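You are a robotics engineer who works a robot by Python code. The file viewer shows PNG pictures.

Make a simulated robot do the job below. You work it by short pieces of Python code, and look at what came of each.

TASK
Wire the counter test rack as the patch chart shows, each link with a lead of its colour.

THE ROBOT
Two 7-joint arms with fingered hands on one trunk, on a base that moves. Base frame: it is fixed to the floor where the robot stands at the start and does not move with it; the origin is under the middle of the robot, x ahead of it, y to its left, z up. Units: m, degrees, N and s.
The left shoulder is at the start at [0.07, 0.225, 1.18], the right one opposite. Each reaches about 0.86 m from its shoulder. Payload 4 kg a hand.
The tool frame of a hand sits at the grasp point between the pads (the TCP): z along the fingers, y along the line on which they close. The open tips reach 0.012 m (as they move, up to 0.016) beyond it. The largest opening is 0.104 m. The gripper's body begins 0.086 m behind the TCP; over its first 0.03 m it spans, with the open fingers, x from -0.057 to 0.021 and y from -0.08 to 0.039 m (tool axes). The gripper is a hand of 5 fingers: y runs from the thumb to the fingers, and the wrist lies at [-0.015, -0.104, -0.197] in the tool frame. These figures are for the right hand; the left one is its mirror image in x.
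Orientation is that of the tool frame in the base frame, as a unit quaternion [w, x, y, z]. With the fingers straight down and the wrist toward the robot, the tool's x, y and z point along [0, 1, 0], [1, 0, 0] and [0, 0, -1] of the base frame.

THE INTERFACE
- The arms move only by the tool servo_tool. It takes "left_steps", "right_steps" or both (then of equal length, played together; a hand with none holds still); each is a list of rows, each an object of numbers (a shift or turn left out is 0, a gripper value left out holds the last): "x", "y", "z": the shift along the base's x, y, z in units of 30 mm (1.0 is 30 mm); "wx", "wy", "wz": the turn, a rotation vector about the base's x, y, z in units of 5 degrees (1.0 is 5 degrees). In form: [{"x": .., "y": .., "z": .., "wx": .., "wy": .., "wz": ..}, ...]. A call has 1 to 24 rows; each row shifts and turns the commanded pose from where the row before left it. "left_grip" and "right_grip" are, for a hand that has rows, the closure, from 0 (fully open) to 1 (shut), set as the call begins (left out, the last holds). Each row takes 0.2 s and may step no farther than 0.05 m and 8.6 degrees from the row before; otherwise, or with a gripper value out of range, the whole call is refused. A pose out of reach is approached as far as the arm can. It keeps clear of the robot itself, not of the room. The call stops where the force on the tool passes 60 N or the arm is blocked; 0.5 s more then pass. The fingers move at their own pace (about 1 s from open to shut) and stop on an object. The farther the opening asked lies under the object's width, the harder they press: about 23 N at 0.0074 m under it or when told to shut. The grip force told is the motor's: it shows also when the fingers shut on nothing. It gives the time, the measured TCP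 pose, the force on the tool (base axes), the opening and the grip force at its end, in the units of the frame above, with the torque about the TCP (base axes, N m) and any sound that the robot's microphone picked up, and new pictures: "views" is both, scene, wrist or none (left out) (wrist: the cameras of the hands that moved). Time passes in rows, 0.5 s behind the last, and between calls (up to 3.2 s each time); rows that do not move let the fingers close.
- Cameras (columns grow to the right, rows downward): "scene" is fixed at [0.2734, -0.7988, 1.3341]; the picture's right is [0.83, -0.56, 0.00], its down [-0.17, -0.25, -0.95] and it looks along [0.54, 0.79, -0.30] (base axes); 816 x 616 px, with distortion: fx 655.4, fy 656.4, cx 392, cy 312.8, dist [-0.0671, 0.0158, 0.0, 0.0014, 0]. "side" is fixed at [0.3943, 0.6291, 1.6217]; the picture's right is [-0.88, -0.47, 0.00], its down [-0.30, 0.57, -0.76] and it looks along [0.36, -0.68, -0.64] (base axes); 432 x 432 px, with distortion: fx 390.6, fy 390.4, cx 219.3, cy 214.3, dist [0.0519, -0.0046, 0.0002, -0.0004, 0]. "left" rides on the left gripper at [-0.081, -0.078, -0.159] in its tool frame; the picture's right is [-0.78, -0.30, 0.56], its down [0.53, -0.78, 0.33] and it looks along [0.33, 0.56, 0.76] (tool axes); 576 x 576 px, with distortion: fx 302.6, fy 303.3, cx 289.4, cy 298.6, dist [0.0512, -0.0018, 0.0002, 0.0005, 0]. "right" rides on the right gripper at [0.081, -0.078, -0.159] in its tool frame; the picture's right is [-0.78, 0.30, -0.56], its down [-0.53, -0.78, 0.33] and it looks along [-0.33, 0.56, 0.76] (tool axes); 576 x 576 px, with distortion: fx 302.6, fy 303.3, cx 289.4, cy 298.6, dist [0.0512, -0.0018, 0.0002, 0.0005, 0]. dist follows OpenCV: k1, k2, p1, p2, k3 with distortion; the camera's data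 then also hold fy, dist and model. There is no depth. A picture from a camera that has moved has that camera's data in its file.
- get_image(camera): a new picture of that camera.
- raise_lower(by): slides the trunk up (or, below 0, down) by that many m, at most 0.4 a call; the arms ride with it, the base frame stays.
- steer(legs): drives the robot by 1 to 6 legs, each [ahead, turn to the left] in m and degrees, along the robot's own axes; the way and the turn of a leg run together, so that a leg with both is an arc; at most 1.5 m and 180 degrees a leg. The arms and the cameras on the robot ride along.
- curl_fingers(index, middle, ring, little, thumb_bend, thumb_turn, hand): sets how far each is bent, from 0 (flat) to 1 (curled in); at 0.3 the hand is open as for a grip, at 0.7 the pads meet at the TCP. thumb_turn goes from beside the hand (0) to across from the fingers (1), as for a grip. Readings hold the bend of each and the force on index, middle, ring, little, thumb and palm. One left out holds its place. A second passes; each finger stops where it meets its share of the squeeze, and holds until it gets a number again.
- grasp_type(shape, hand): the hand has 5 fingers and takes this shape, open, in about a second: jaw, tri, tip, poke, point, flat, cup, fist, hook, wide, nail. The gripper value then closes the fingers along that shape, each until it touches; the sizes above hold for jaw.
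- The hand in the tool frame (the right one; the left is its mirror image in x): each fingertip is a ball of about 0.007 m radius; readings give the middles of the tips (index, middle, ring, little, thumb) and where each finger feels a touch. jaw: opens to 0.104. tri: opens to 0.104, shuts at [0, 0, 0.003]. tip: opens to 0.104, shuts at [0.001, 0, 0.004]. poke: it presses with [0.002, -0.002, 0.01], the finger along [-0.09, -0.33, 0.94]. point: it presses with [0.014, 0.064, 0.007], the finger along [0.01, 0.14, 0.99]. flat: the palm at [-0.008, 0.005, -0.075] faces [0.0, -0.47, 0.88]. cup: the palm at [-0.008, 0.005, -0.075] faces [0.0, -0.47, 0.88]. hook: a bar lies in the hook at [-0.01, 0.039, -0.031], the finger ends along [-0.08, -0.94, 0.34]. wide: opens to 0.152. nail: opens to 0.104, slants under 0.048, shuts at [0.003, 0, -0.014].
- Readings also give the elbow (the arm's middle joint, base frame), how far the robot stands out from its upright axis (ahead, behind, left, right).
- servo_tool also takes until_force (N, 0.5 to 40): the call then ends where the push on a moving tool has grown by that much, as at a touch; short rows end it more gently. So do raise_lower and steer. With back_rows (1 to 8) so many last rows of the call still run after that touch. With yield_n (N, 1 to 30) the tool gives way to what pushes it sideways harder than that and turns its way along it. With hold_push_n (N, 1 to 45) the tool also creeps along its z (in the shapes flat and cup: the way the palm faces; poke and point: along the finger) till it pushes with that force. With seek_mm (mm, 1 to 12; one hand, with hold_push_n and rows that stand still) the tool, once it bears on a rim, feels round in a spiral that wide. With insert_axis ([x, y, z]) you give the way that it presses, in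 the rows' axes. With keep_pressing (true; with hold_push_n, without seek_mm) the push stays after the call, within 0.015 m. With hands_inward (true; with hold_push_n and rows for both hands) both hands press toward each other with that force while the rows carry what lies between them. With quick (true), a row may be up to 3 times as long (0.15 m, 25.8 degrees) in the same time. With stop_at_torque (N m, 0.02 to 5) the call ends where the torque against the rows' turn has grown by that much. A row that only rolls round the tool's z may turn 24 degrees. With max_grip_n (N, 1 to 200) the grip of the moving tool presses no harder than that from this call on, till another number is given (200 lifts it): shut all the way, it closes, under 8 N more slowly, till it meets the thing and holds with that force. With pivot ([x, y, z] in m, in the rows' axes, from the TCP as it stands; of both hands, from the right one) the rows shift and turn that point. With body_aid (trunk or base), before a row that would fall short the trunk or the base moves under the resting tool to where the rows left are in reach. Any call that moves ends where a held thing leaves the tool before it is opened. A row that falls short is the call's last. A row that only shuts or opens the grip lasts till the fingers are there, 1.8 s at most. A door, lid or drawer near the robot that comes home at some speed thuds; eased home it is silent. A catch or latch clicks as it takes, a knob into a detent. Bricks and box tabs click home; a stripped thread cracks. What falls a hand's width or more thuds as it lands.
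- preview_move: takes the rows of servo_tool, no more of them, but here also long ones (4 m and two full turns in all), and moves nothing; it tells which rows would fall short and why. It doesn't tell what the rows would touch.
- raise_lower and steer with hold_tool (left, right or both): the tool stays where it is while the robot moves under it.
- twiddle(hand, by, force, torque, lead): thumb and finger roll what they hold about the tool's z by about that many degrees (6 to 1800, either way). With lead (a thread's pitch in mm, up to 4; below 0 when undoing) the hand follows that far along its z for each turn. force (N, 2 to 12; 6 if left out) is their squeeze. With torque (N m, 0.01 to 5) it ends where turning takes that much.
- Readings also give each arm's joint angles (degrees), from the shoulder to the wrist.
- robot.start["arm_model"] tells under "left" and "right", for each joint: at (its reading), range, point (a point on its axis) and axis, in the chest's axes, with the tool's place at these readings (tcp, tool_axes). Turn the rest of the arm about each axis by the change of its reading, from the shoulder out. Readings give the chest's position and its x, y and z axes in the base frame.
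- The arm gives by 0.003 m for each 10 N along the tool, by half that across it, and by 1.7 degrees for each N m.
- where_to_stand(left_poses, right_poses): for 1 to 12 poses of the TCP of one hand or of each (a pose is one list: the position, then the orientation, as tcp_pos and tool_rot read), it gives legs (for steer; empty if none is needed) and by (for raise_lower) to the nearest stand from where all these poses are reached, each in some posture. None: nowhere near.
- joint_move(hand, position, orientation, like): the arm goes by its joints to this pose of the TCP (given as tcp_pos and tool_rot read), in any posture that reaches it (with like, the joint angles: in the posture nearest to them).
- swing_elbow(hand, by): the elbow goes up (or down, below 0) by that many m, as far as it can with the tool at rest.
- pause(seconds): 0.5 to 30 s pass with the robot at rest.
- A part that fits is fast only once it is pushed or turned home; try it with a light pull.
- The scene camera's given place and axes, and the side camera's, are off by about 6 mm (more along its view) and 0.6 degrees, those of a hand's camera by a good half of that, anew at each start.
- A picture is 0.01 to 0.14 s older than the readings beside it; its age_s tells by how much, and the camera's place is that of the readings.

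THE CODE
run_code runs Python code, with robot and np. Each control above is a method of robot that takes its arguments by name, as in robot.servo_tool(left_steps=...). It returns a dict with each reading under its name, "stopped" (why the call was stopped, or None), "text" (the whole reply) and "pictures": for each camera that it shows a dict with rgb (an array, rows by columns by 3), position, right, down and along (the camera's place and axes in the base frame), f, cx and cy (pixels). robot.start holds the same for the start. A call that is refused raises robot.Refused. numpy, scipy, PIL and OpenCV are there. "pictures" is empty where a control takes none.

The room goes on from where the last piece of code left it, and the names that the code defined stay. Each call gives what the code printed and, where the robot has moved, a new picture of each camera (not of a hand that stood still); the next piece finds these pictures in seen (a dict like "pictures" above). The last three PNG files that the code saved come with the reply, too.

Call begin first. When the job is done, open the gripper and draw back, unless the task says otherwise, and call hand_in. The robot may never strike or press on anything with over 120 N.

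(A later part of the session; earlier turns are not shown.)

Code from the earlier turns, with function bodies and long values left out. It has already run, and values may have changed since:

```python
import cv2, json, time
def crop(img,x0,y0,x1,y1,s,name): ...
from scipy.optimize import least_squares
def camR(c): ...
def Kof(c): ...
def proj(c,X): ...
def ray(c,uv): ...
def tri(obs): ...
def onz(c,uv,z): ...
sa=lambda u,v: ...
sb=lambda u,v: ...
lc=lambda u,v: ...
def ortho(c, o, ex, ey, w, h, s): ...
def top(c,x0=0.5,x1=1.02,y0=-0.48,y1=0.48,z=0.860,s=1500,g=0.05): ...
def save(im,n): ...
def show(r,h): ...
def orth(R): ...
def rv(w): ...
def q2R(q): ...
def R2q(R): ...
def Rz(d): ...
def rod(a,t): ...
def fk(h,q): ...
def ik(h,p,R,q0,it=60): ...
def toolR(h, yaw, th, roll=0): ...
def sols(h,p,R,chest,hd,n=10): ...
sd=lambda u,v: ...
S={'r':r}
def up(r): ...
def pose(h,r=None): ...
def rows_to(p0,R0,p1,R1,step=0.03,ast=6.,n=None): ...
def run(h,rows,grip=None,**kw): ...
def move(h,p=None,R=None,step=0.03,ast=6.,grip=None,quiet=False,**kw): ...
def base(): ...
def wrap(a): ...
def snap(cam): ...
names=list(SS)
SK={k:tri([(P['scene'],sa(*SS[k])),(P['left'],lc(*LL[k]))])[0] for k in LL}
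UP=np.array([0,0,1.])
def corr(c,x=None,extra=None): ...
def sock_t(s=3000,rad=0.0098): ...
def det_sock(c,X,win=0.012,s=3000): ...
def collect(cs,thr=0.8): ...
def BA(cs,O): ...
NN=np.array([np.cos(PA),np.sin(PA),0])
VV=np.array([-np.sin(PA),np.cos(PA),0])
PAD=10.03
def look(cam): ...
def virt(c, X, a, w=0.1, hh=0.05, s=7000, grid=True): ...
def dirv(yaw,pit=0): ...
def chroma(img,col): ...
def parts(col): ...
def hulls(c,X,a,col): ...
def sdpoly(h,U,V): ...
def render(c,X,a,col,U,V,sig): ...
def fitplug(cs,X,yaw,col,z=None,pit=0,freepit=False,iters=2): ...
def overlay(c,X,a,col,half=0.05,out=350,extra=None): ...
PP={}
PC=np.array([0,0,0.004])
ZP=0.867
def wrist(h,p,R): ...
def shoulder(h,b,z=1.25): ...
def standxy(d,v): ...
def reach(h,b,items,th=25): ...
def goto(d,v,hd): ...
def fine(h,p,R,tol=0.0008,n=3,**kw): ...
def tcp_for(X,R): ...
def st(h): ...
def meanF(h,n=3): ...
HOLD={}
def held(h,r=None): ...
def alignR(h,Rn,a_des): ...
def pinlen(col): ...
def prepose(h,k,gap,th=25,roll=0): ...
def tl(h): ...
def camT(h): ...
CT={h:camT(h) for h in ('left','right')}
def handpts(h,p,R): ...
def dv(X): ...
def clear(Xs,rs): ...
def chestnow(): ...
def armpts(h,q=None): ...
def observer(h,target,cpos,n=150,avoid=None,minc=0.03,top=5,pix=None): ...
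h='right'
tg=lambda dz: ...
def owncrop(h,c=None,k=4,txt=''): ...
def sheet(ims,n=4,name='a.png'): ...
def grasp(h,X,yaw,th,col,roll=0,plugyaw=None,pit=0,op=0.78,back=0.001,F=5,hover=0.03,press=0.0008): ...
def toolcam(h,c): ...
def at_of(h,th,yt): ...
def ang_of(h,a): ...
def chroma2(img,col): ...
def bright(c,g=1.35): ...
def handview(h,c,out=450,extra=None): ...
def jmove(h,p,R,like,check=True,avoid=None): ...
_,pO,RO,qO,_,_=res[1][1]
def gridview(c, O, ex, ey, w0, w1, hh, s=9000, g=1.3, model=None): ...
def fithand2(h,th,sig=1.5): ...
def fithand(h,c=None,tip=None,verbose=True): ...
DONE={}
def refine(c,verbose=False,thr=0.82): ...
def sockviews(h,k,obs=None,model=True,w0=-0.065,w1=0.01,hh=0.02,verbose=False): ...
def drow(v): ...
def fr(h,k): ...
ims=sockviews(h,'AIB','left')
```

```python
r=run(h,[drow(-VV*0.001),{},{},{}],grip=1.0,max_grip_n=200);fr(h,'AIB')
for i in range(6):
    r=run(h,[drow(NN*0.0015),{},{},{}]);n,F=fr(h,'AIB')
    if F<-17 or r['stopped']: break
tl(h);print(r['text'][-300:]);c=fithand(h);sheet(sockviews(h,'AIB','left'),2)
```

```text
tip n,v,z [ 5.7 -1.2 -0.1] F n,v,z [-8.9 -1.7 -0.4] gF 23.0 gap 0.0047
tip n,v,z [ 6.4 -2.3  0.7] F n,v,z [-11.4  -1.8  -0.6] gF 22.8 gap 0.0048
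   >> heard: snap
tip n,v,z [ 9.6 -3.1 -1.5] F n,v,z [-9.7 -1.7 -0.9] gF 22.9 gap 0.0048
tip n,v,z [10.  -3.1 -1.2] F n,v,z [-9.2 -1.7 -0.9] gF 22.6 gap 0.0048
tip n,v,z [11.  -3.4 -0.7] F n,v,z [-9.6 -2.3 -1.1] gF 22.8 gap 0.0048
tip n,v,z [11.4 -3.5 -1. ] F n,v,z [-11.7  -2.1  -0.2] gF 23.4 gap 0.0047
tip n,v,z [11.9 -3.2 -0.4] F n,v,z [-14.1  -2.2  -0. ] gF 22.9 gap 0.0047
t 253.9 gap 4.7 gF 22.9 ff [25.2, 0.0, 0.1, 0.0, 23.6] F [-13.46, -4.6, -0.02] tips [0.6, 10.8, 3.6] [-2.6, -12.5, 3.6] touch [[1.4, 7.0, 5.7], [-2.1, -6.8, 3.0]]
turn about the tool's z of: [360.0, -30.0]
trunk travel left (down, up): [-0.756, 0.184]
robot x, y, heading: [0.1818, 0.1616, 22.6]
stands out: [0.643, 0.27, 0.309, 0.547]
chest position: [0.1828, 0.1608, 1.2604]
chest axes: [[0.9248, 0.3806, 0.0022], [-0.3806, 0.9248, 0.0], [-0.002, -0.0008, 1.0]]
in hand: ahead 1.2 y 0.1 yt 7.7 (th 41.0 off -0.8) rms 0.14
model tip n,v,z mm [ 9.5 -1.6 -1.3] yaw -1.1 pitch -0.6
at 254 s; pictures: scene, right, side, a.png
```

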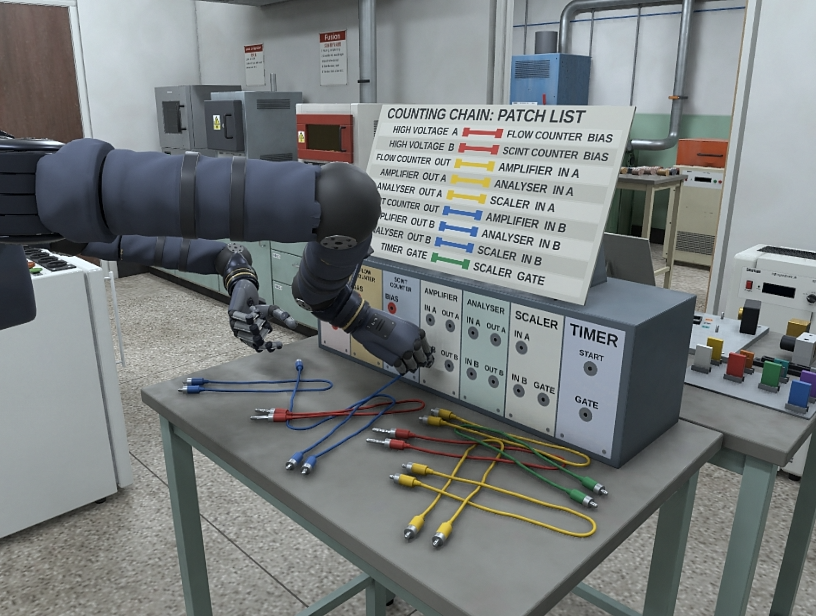

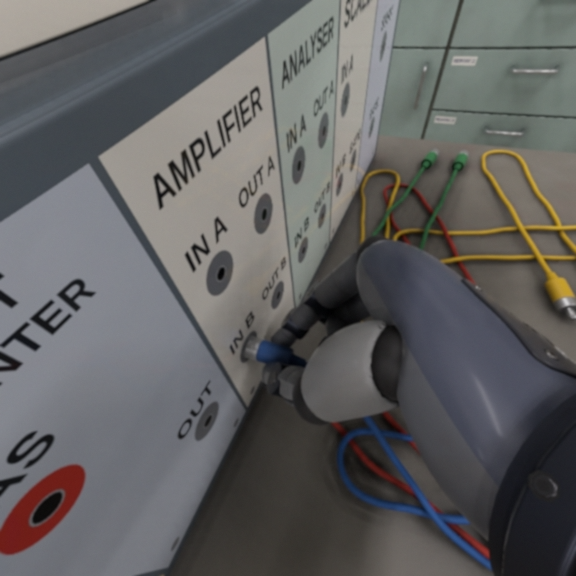

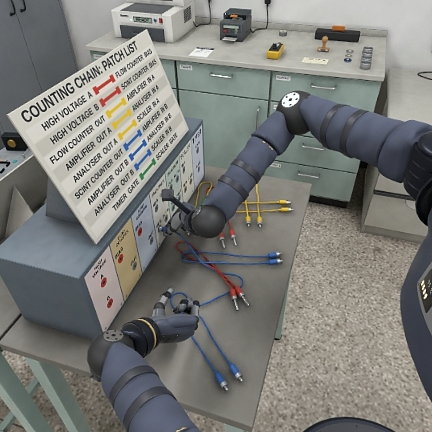

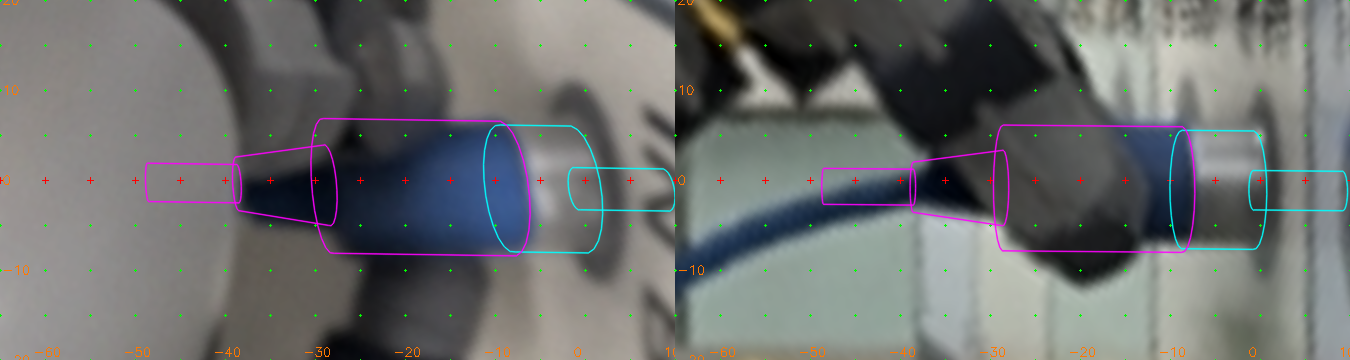

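```python
def unload(h,k,pull=2.0):
    for i in range(14):
        F=np.array(S['r'].get(h+'_mean force',S['r'][h+'_force']));Fn=F@NN
        if Fn>pull: break
        d=-NN*np.clip((pull+0.8-Fn)/2500,0.0008,0.003)+(VV*(F@VV)+UP*F[2])*0.00012
        run(h,[drow(d),{},{},{}])
    fr(h,k)
def release(h,k,op=0.8):
    F=np.array(S['r'].get(h+'_mean force',S['r'][h+'_force']))
    run(h,[drow(NN*np.clip((F@NN)/2500,0,0.002)),{}]);run(h,[{}]*3,grip=op,max_grip_n=5);tl(h)
    p,R=pose(h);r=run(h,[drow(-R[:,2]*0.006)]*3+[drow(-R[:,2]*0.012)]*3+[{}],until_force=4)
unload(h,'AIB');c=fithand(h);ims=sockviews(h,'AIB','left')
release(h,'AIB');DONE['AIB']='blue';HOLD.pop(h)
def seatview(k,cams,col=None,w0=-0.065):
    col=col or DONE[k];out=[]
    for cam in cams:
        c=look(cam);c=refine(c) if cam in('left','right') else c
        d=SK[k]-c['position'];ey=UP if abs(d@VV)>abs(d[2]) else VV
        out.append(gridview(c,SK[k],NN,ey,w0,0.01,0.02,model=(SK[k]-NN*0.018,NN,col),g=1.15))
    return out
sheet(ims+seatview('AIB',['right','left']),2)
```

```text
tip n,v,z [ 6.4 -0.4 -1.7] F n,v,z [ 2.4 -1.7  0.4] gF 23.2 gap 0.0043
in hand: ahead 3.7 y 0.7 yt 9.5 (th 41.0 off -0.8) rms 0.15
model tip n,v,z mm [ 9.9 -1.8 -1.5] yaw -2.7 pitch -0.2
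t 261.7 gap 20.9 gF 0.2 ff [0.0, 0.0, 0.1, 0.0, 0.1] F [0.77, -0.18, 0.27] tips [-0.1, 18.6, 3.6] [-0.3, -17.7, 1.9] touch ['--', '--']
at 264 s; pictures: scene, right, side, a.png
```

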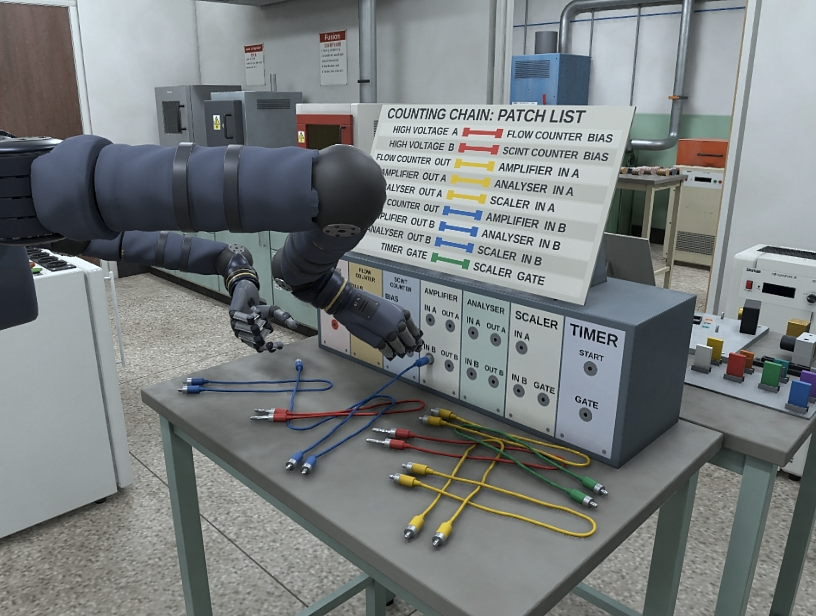

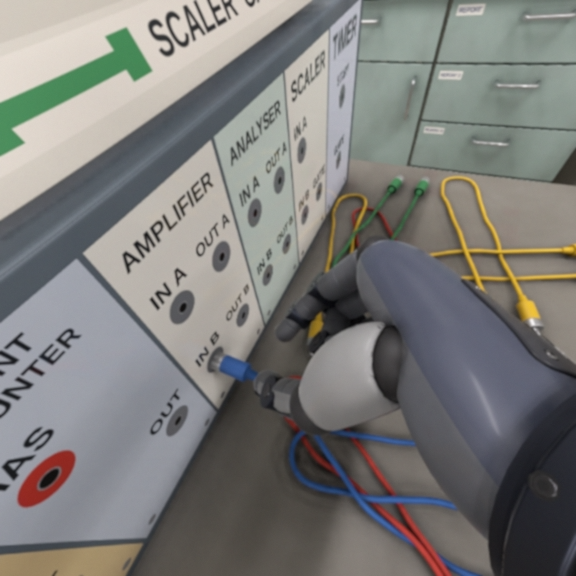

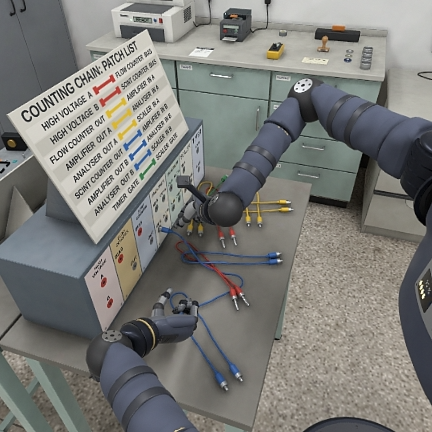

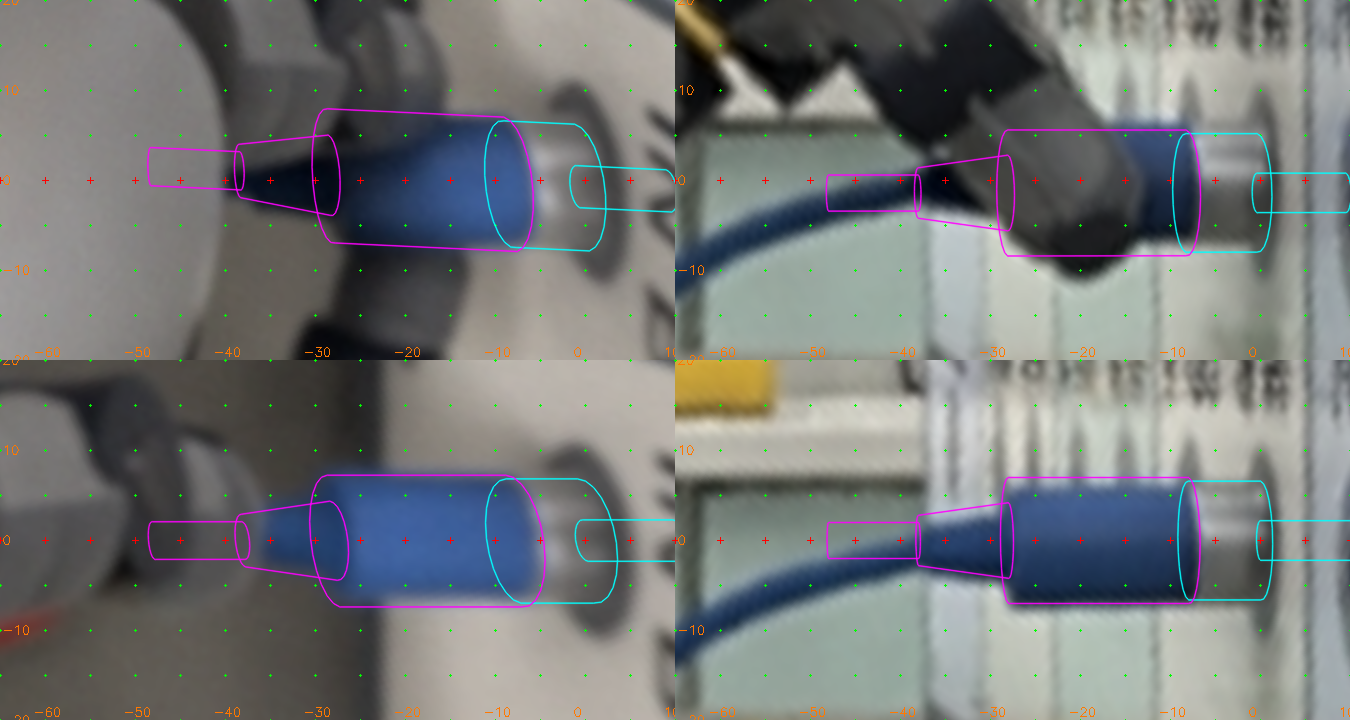

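```python
def obs_out(): move('left',pO+[-0.08,0.27,0.06],RO,quiet=True)
def obs_in(dx=(0,0,0)):
    move('left',pO+[-0.02,0.12,0.03],RO,quiet=True,until_force=8);move('left',pO+dx,RO,quiet=True,step=0.02,until_force=8)
def locate(h,X,yw,col,th=25,z=ZP,extra=('scene',),free=False,rough=None,hz=0.08):
    a=dirv(yw if rough is None else rough);R=toolR(h,yw if rough is None else rough,th);X=np.array(X,float)
    p=tcp_for(X-a*0.055+UP*hz,R)+R[:,1]*(-0.0)
    move(h,p,R,quiet=True,grip=0.78)
    cs=[refine(look(h))]+[look(k) for k in extra]
    X2,y2,p2,e=fitplug(cs,X,yw,col,z=None if free else z,freepit=free);d,v=dv(X2)
    print('plug',X2,'yaw %.1f pit %.1f rms %.2f d %.3f v %.3f'%(y2,p2,e,d[0],v[0]))
    return X2,y2,p2,[overlay(bright(c,1.15),X2,dirv(y2,p2),col,half=0.06,out=344) for c in cs]
obs_out()
p,R=pose(h);move(h,p-NN*0.06+UP*0.03,R,quiet=True)
cs=look('scene');X,yw,_,e=fitplug([cs],PP['B2b'][0],68,'blue',z=ZP);print(X,yw,e)
X,yw,pt,ims=locate(h,X,yw,'blue');sheet(ims)
```

```text
[0.7702 0.2534 0.867 ] 64.9109447467363 0.1578642844748366
plug [0.7704 0.2542 0.8669] yaw 65.4 pit 0.0 rms 0.09 d 0.097 v 0.290
at 270 s; pictures: scene, right, left, side, a.png
```

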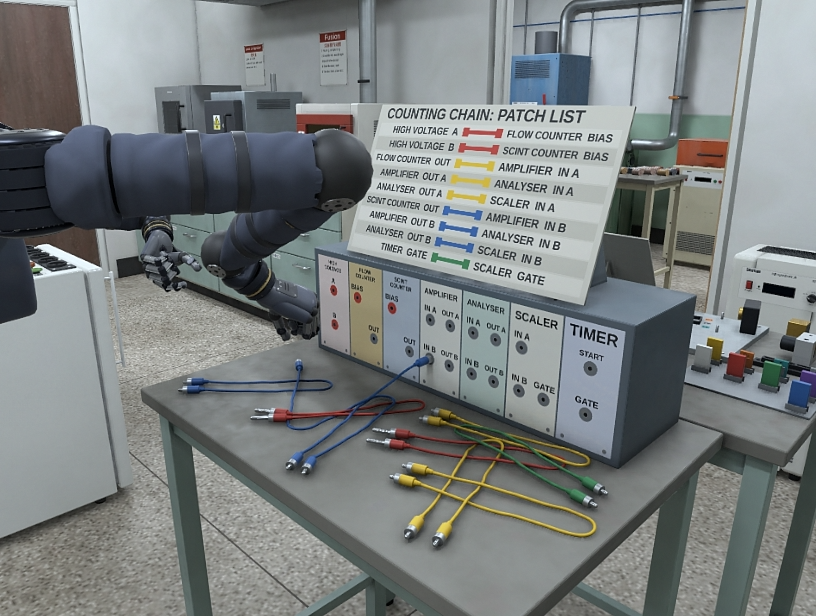

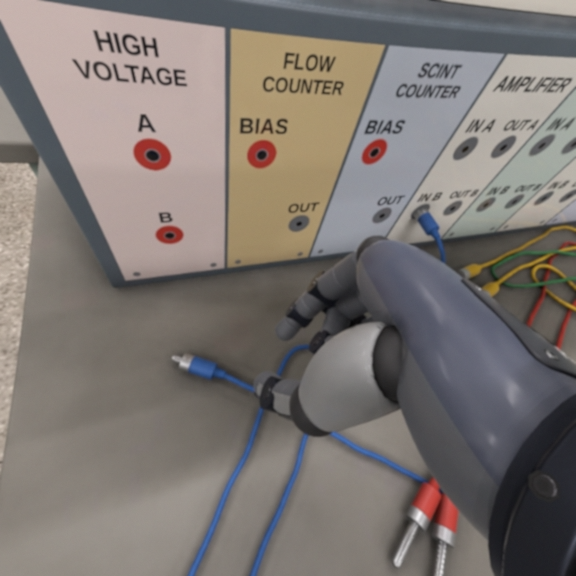

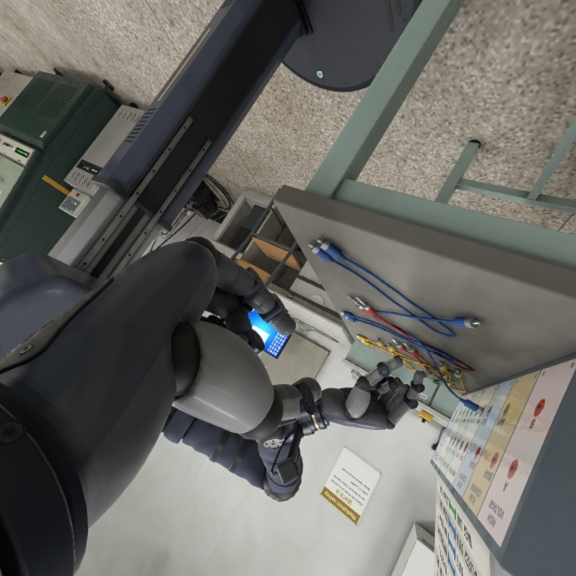

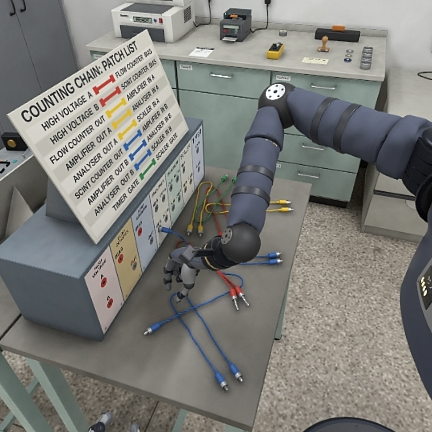

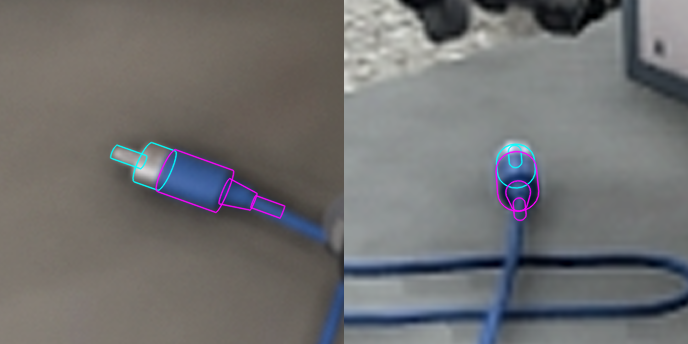

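```python
def gone(h):
    return S['r'][h+'_finger_gap']<0.002 or (S['r']['stopped'] and 'left the tool' in S['r']['stopped'])
def goplug(h,X,R,**kw):
    return move(h,np.array(X)-R@HOLD[h]['X'],R,quiet=True,**kw)
def carry(h,wps,ims=None,step=0.015,ast=4,fit=True):
    for X,R in wps:
        r=goplug(h,X,R,step=step,ast=ast)
        if gone(h): print('LOST');return False
        if r['stopped']: return False
        c=snap(h)
        if fit: fithand(h,c)
        F=np.array(r[h+'_force']);print('   at',np.round(held(h)[0],3),'F',F,'gF',r[h+'_finger_force'],'gap',r[h+'_finger_gap'],'q',np.round(r[h+'_joint angles']).astype(int).tolist())
        if ims is not None: ims.append(owncrop(h,c,txt='t %.0f'%r['time_s']))
        if np.linalg.norm(F)>3.5: print('force');return False
    return True
TH=28
ok=grasp(h,X,yw,TH,'blue',back=0.0,F=6);ims=[owncrop(h,txt='closed')]
if ok:
    fithand(h)
    ok=carry(h,[(X+UP*0.02,toolR(h,yw,TH)),([0.785,0.20,0.895],toolR(h,45,TH)),([0.805,0.13,0.91],toolR(h,25,TH)),(SK['SO']-NN*0.07,toolR(h,PAD,TH))],ims,step=0.01)
sheet(ims,5)
```

```text
right at [0.7694 0.2567 0.8994] err 4.4mm 0.3deg F [-0.3, -0.3, -0.2] q [85, 32, -120, 106, -153, 72, -24] elb z 1.23
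STOPPED: stopped in row 8 (right hand): the force on the tool changed by as much as was asked; the commanded pose now lies on the row's line, as far along as the tool got
pinch at [0.7713 0.2535 0.8679] aim [0.7704 0.2542 0.8669]
t 276.6 gap 23.0 gF 0.1 ff [0.0, 0.0, 0.1, 0.0, 2.5] F [-0.04, -0.27, 2.45] tips [0.7, 20.0, 4.3] [0.8, -19.1, 3.3] touch ['--', [-6.4, -20.8, 10.9]]
t 278.3 gap 9.7 gF 3.9 ff [5.6, 0.0, 0.1, 0.1, 7.2] F [-0.51, 0.18, 2.34] tips [1.2, 10.6, 3.4] [0.9, -13.9, 3.1] touch [[1.4, 5.0, 4.9], [-1.9, -10.1, 5.9]]
in hand: ahead -0.2 y -1.6 yt -2.6 (th 27.8 off 0.5) rms 0.05
in hand: ahead -0.3 y -1.9 yt 0.4 (th 27.8 off 0.5) rms 0.07
   at [0.769 0.253 0.886] F [ 0.5  0.  -0.4] gF 2.6 gap 0.0097 q [83, 33, -120, 105, -155, 71, -24]
in hand: ahead -0.4 y -2.1 yt 0.7 (th 27.8 off 0.5) rms 0.07
   at [0.784 0.2   0.895] F [-0.1 -0.7  0.2] gF 2.9 gap 0.0097 q [82, 35, -116, 106, -148, 84, -15]
in hand: ahead -0.5 y -2.2 yt 2.5 (th 27.8 off 0.5) rms 0.10
   at [0.805 0.13  0.912] F [-0.4  0.3  0.2] gF 3.1 gap 0.0097 q [82, 40, -112, 105, -140, 94, -7]
in hand: ahead -0.4 y -1.7 yt 1.8 (th 27.8 off 0.5) rms 0.10
   at [0.831 0.065 0.924] F [ 0.  -0.2 -0.2] gF 3.6 gap 0.0097 q [84, 44, -111, 100, -133, 97, -4]
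at 286 s; pictures: scene, right, side, a.png
```

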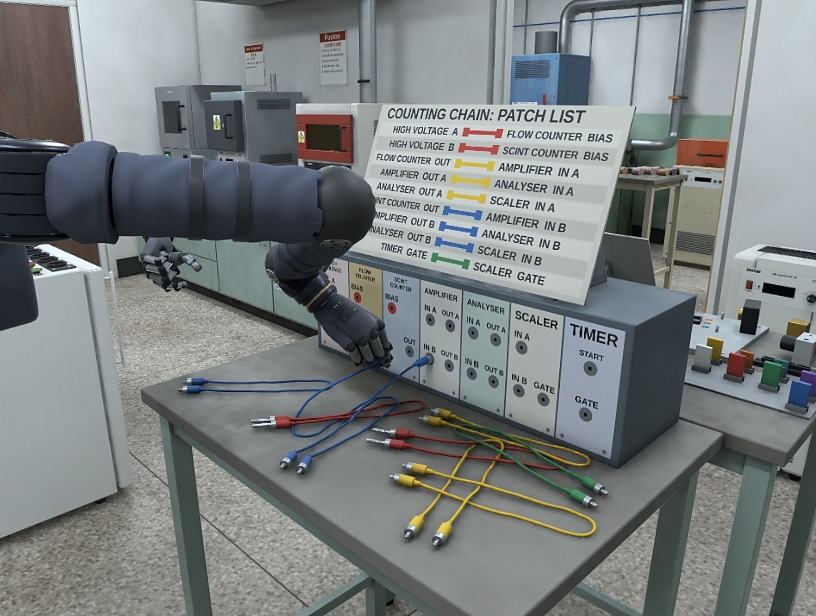

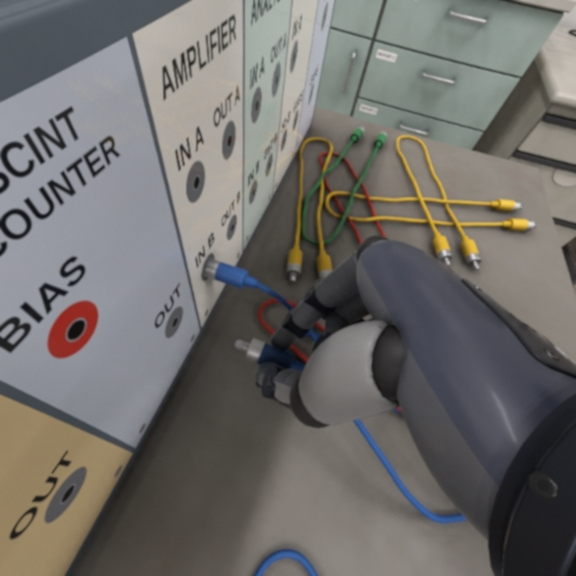

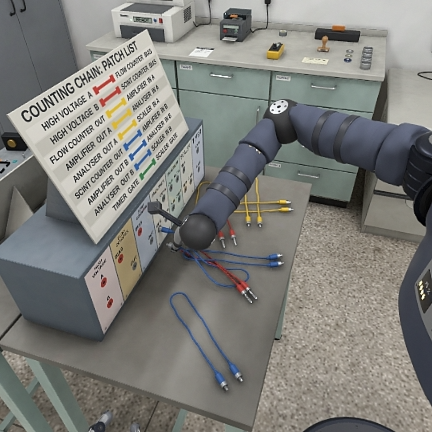

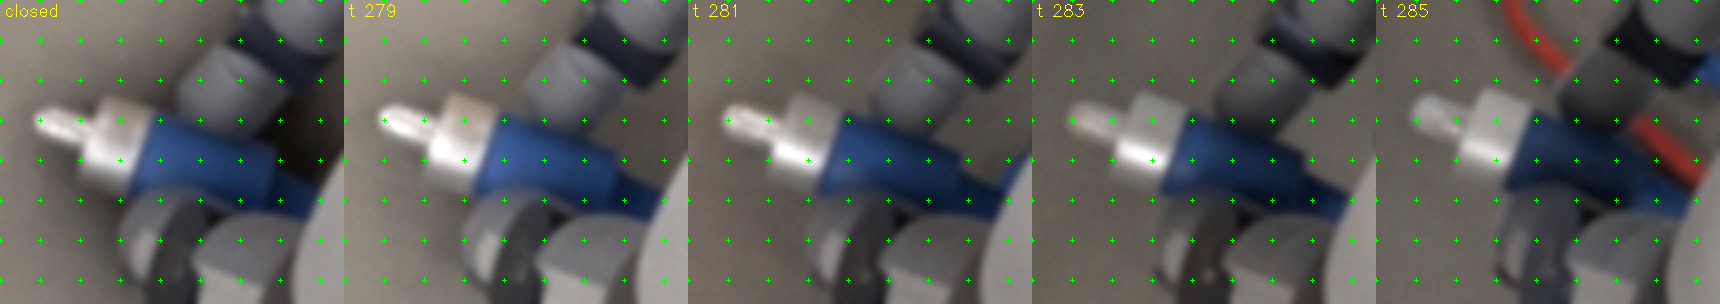

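```python
def vispose(h,fit=True):
    c0=snap(h)
    if fit: fithand(h,c0,verbose=False)
    c=corr(c0);p,R=pose(h);c['position']=p+R@CT[h][0];c['right'],c['down'],c['along']=CT[h][1]@R.T
    c=refine(c);R=camR(c).T@CT[h][1];p=c['position']-R@CT[h][0];return p,R
def nvz(t): return np.array([t@NN,t@VV,t[2]])
def viserr(h,k,fit=True):
    p,R=vispose(h,fit);H=HOLD[h];X=p+R@H['X'];a=R@H['a'];return nvz(X+a*pinlen(H['col'])-SK[k]),nvz(X-SK[k]),a
def approach(h,k,gap=0.006,roll=0,th=None):
    th=HOLD[h]['th0'] if th is None else th
    for g in (gap+0.012,gap):
        pp,Rp=prepose(h,k,g,th,roll);r=move(h,pp,Rp,step=0.008,ast=3,quiet=True,until_force=3)
        if r['stopped']: return False
        fithand(h,verbose=False)
    for i in range(3):
        t,X,a=viserr(h,k);e=t-[-gap,0,0]
        if np.abs(e[1:]).max()<0.0005 and abs(e[0])<0.002: break
        run(h,[drow(-(NN*e[0]+VV*e[1]+UP*e[2])),{}])
    return True
obs_in((-0.01,0.03,0))
approach(h,'SO');fithand(h);tl(h);sheet(sockviews(h,'SO','left'),2)
```

```text
in hand: ahead -0.9 y -2.2 yt 3.7 (th 27.8 off 0.5) rms 0.13
t 299.4 gap 9.6 gF 2.8 ff [2.8, 0.0, 0.1, 0.0, 2.7] F [-0.3, 0.6, -0.3] tips [1.3, 11.5, 3.3] [0.9, -13.9, 3.1] touch [[0.1, 5.8, 4.1], [0.5, -8.3, 3.6]]
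model tip n,v,z mm [-7.1  0.4 -0.3] yaw 0.5 pitch -0.0
at 299 s; pictures: scene, right, left, side, a.png
```

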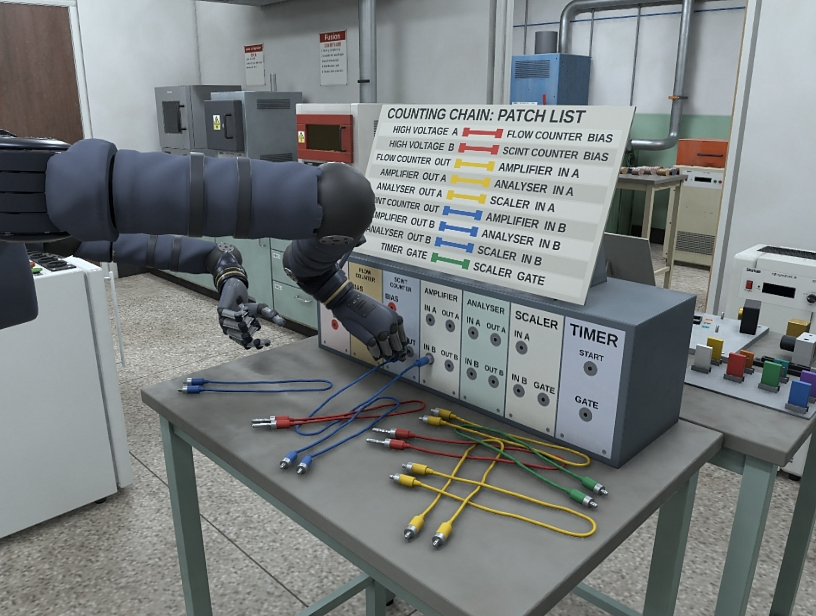

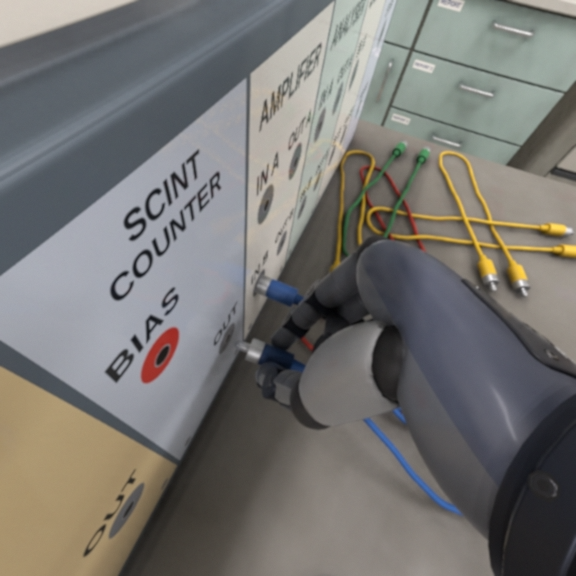

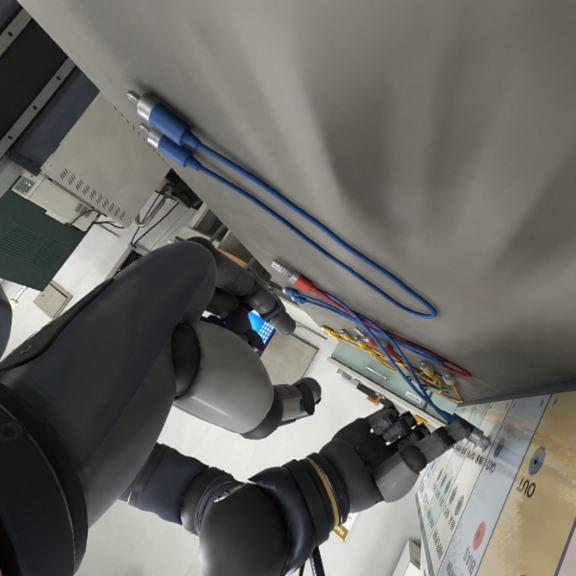

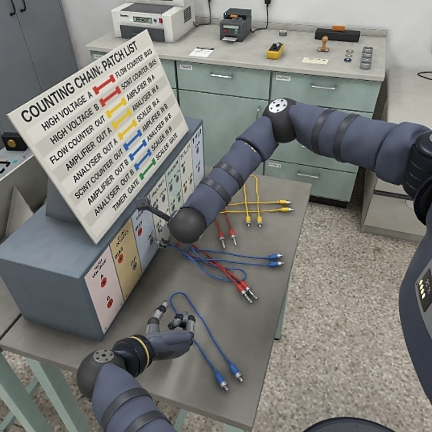

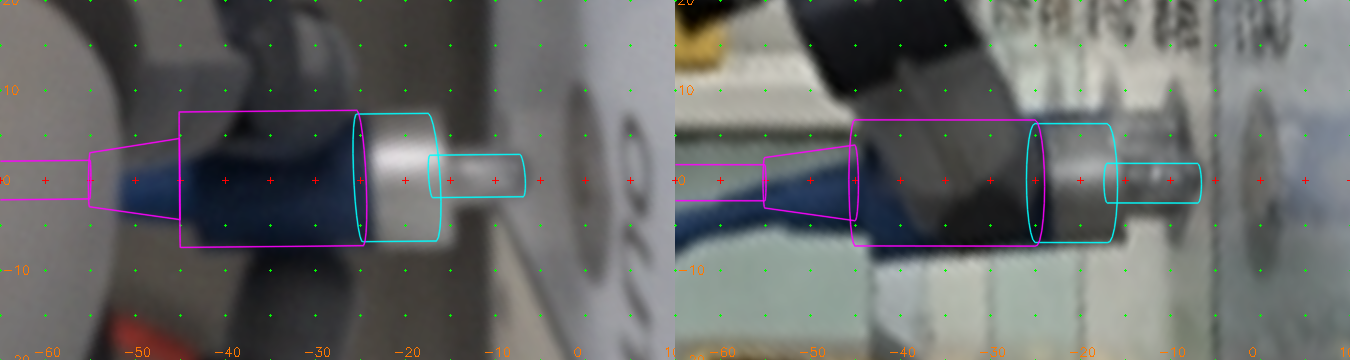

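```python
def heard(r): return [l for l in r['text'].split('\n') if 'heard' in l]
def insert(h,k,Fmax=19,dv0=0.,dz0=0.,verbose=True):
    H=HOLD[h];L=pinlen(H['col'])-0.018;firm=0;snapd=False;log=[]
    t,X,a=viserr(h,k)
    for i in range(60):
        F=nvz(np.array(S['r'].get(h+'_mean force',S['r'][h+'_force'])))
        n=t[0];log.append('%.1f/%.1f'%(n*1e3,-F[0]))
        if n<0.0015:
            e=t[1:]-[dv0,dz0]
            if -F[0]>2.2 and n<0.0012: print('rim?',np.round(t*1e3,1),F,log);run(h,[drow(-NN*0.004),{}]);return False
            d=NN*min(0.003,max(0.0013,-n*0.6))-(VV*e[0]+UP*e[1])*0.6
        else:
            e=X[1:]-[dv0,dz0]
            lat=-np.clip(e,-0.002,0.002)*0.35
            d=NN*(0.003 if (-F[0]<5 and n<L-0.005) else 0.002)+VV*lat[0]+UP*lat[1]
        kw={}
        if n>0.0015 and firm==0: kw=dict(grip=1.0,max_grip_n=16);firm=1
        if -F[0]>4 and firm==1: kw=dict(grip=1.0,max_grip_n=200);firm=2
        if -F[0]>Fmax: print('force limit',np.round(t*1e3,1),F,log);return False
        r=run(h,[drow(d),{},{},{}],**kw)
        if gone(h): print('LOST',log);return False
        if r['stopped']: print(log);return False
        if any('snap' in s or 'click' in s for s in heard(r)): snapd=True
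        t,X,a=viserr(h,k)
        if snapd: break
    for j in range(4):
        F=nvz(np.array(S['r'][h+'_mean force']))
        if j>0 and (-F[0]>12 or t[0]>L-0.0006): break
        r=run(h,[drow(NN*0.0015),{},{},{}]);t,X,a=viserr(h,k)
    print(' '.join(log));print('snap',snapd,'end tip',np.round(t*1e3,1),'F',np.round(nvz(np.array(S['r'][h+'_mean force'])),1));return snapd
HOLD[h]['th0']=24.;HOLD[h]['off']=2.0;fithand(h)
pp,Rp=prepose(h,'SO',0.006,24);move(h,pp,Rp,quiet=True,step=0.004,ast=2)
ok=insert(h,'SO');fithand(h);sheet(sockviews(h,'SO','left'),2)
```

```text
in hand: ahead -0.5 y -1.4 yt 1.8 (th 24.0 off 2.0) rms 0.12
STOPPED: stopped in row 3 (right hand): the held thing left the tool; the commanded pose is now the measured one
LOST ['-5.4/0.3', '-2.2/-0.0', '-1.3/-0.3', '-0.4/0.1', '0.0/0.5', '-0.6/0.9']
in hand: ahead -0.1 y -7.8 yt 7.6 (th 24.0 off 2.0) rms 0.11
model tip n,v,z mm [ 3.3  5.8 -0.2] yaw -5.6 pitch -0.0
at 306 s; pictures: scene, right, side, a.png
```

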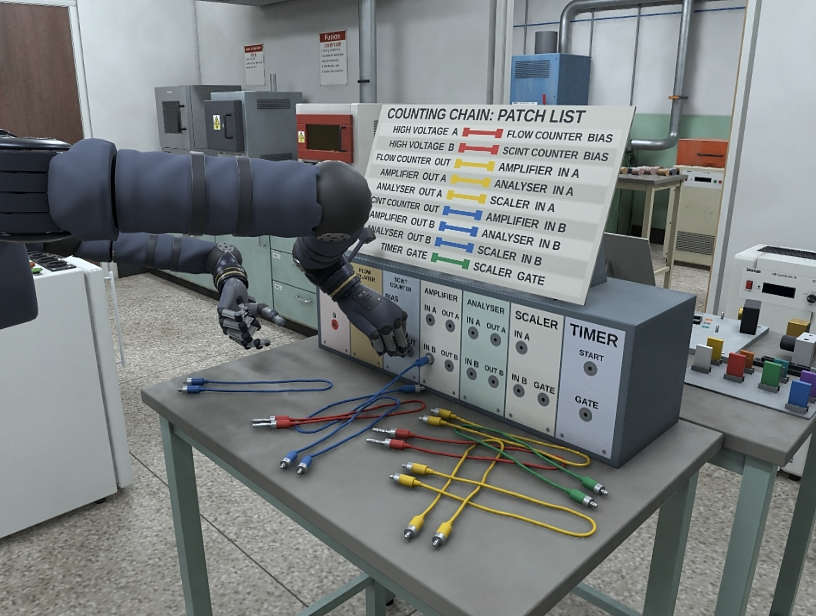

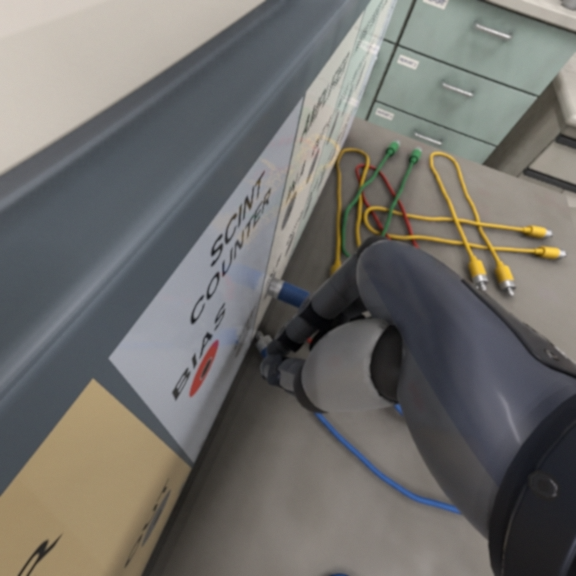

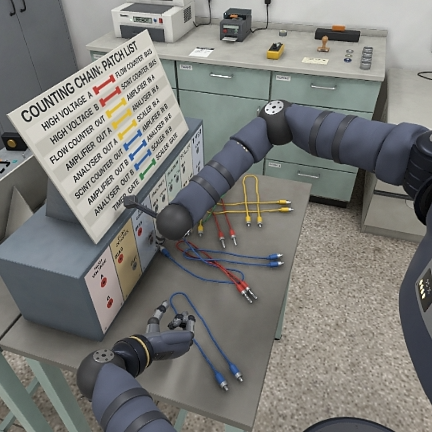

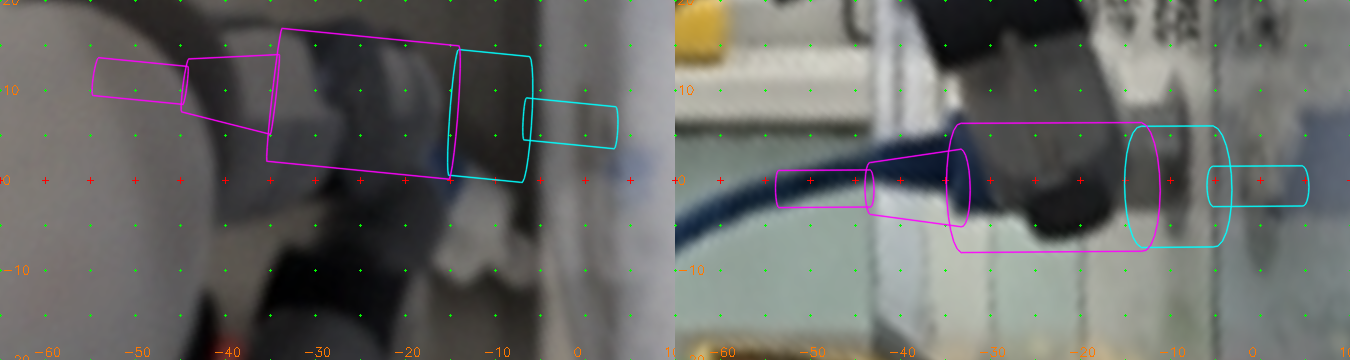

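```python
HOLD.pop(h,None);p,R=pose(h)
move(h,p-NN*0.05+UP*0.02,R,quiet=True,grip=0.78,max_grip_n=6)
cl=refine(look('left'));obs_out()
move(h,tcp_for([0.76,0.12,0.99],toolR(h,35,30)),toolR(h,35,30),quiet=True)
c=refine(look(h));cs=look('scene')
X,yw,pt,e=fitplug([c,cs,cl],[0.875,0.055,ZP],-10,'blue',freepit=True);print(X,yw,pt,e,dv(X))
sheet([overlay(bright(x),X,dirv(yw,pt),'blue',half=0.07,out=400) for x in (c,cs,cl)],3)
save(top(cs,x0=0.55,x1=0.98,y0=-0.2,y1=0.35,s=1800,z=0.863),'b.png')
```

```text
[0.8811 0.0509 0.8676] -24.754209806203004 1.6689232095154298 0.14054637529731331 (array([0.0231]), array([0.0703]))
at 311 s; pictures: scene, right, left, side, a.png, b.png
```

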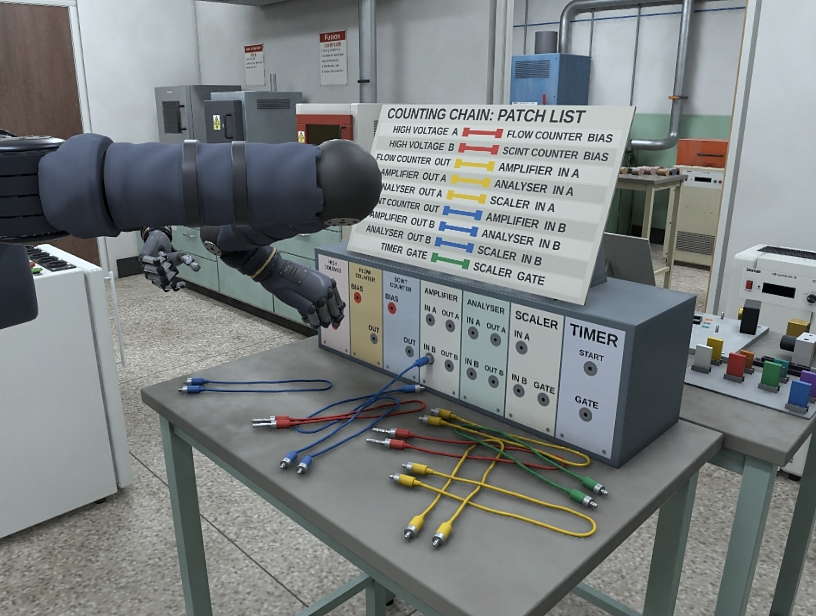

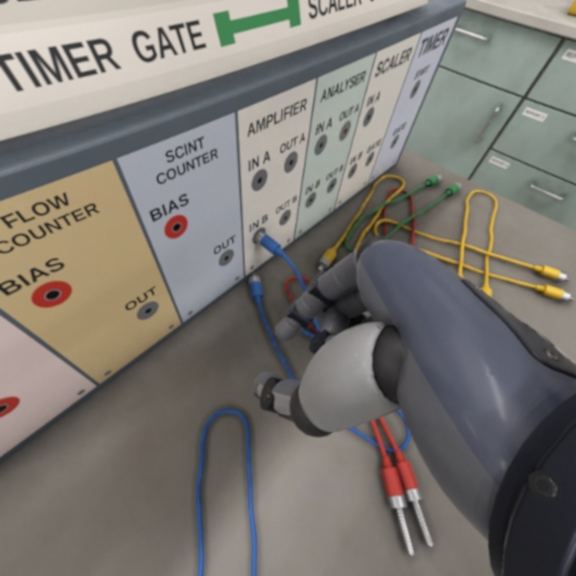

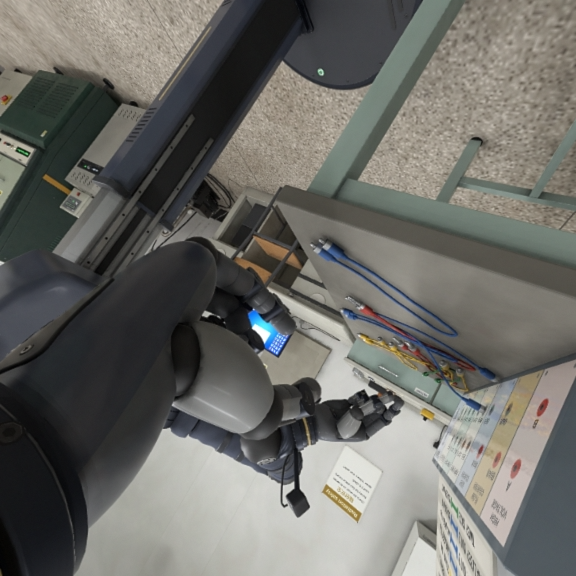

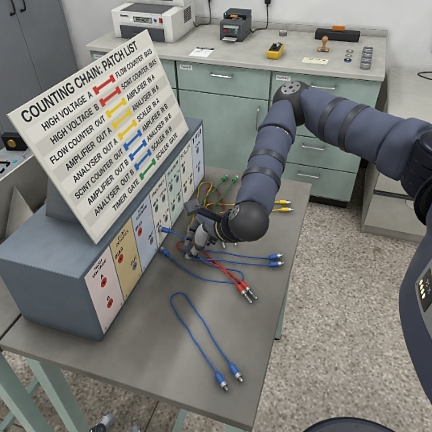

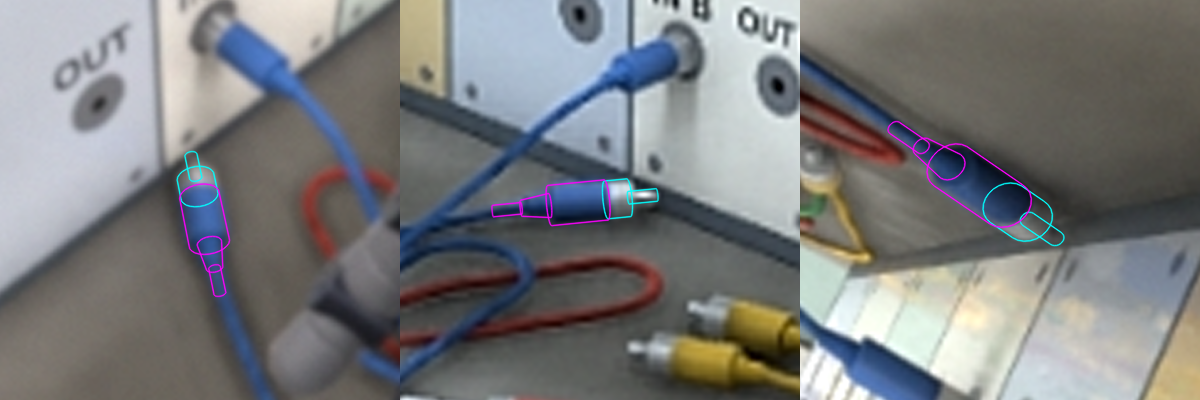

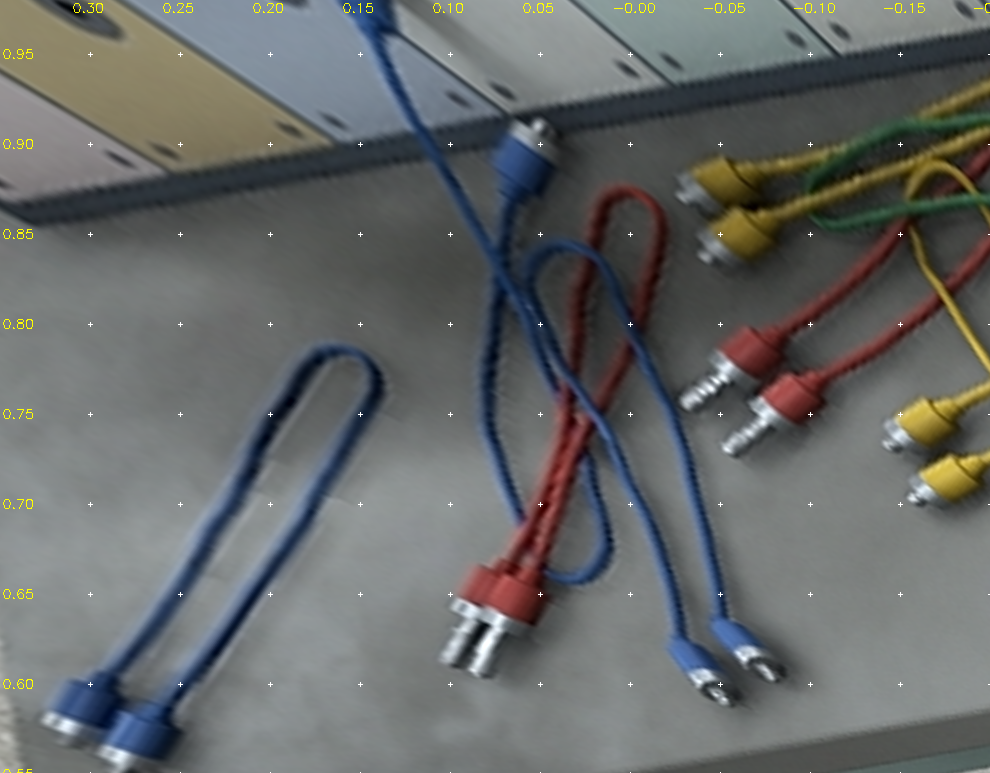

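```python
def cordpt(c,col,p,along,z=0.863,half=0.02):
    # centre of the cord across 'along' near p, on plane z
    n=np.cross(UP,along);s=np.linspace(-half,half,81);uv=proj(c,np.r_[p[:2],z]+s[:,None]*n).astype(np.float32)
    w=cv2.remap(chroma(c['rgb'],col).astype(np.float32),uv[None,:,0],uv[None,:,1],cv2.INTER_LINEAR)[0];j=np.convolve(w,np.ones(7),'same').argmax();w=w*(abs(s-s[j])<0.005)
    return np.r_[p[:2],z]+n*(w@s/w.sum())
for x in (0.84,0.825,0.81): print([cordpt(k,'blue',np.array([x,0.078]),dirv(0),half=0.015) for k in (c,cs)])
Pc=cordpt(c,'blue',np.array([0.82,0.078]),dirv(0),half=0.015)
R=toolR(h,0,18);T=lambda z:tcp_for([Pc[0],Pc[1],z],R)
move(h,T(0.95)-NN*0.02+VV*0.02,R,quiet=True,grip=0.9)
r=move(h,T(0.88),R,step=0.01,until_force=3);fine(h,T(0.88),R)
r=run(h,[{'z':-0.0015/0.03}]*10,until_force=2.5);p,Rr=pose(h);print(p+Rr@PC);tl(h)
sheet([owncrop(h,k=5),overlay(bright(refine(look('left'))),Pc,NN,'blue',half=0.08,out=380)],2)
```

```text
[array([0.84  , 0.0662, 0.863 ]), array([0.84 , 0.071, 0.863])]
[array([0.825 , 0.0702, 0.863 ]), array([0.825 , 0.0696, 0.863 ])]
[array([0.81  , 0.0741, 0.863 ]), array([0.81  , 0.0743, 0.863 ])]
right at [0.8192 0.0712 0.8847] err 1.0mm 0.2deg F [0.6, -0.3, -0.1] q [83, 36, -115, 87, -117, 95, -3] elb z 1.22
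STOPPED: stopped in row 10 (right hand): the force on the tool changed by as much as was asked; the commanded pose now lies on the row's line, as far along as the tool got
[0.8202 0.0734 0.8685]
t 319.1 gap 11.0 gF 0.0 ff [0.7, 0.1, 0.0, 0.1, 0.5] F [0.1, -0.6, 0.8] tips [1.2, 12.7, 3.9] [0.1, -13.4, 3.7] touch [[-4.5, 13.3, 11.2], [-5.3, -14.0, 10.6]]
at 319 s; pictures: scene, right, side, a.png
```

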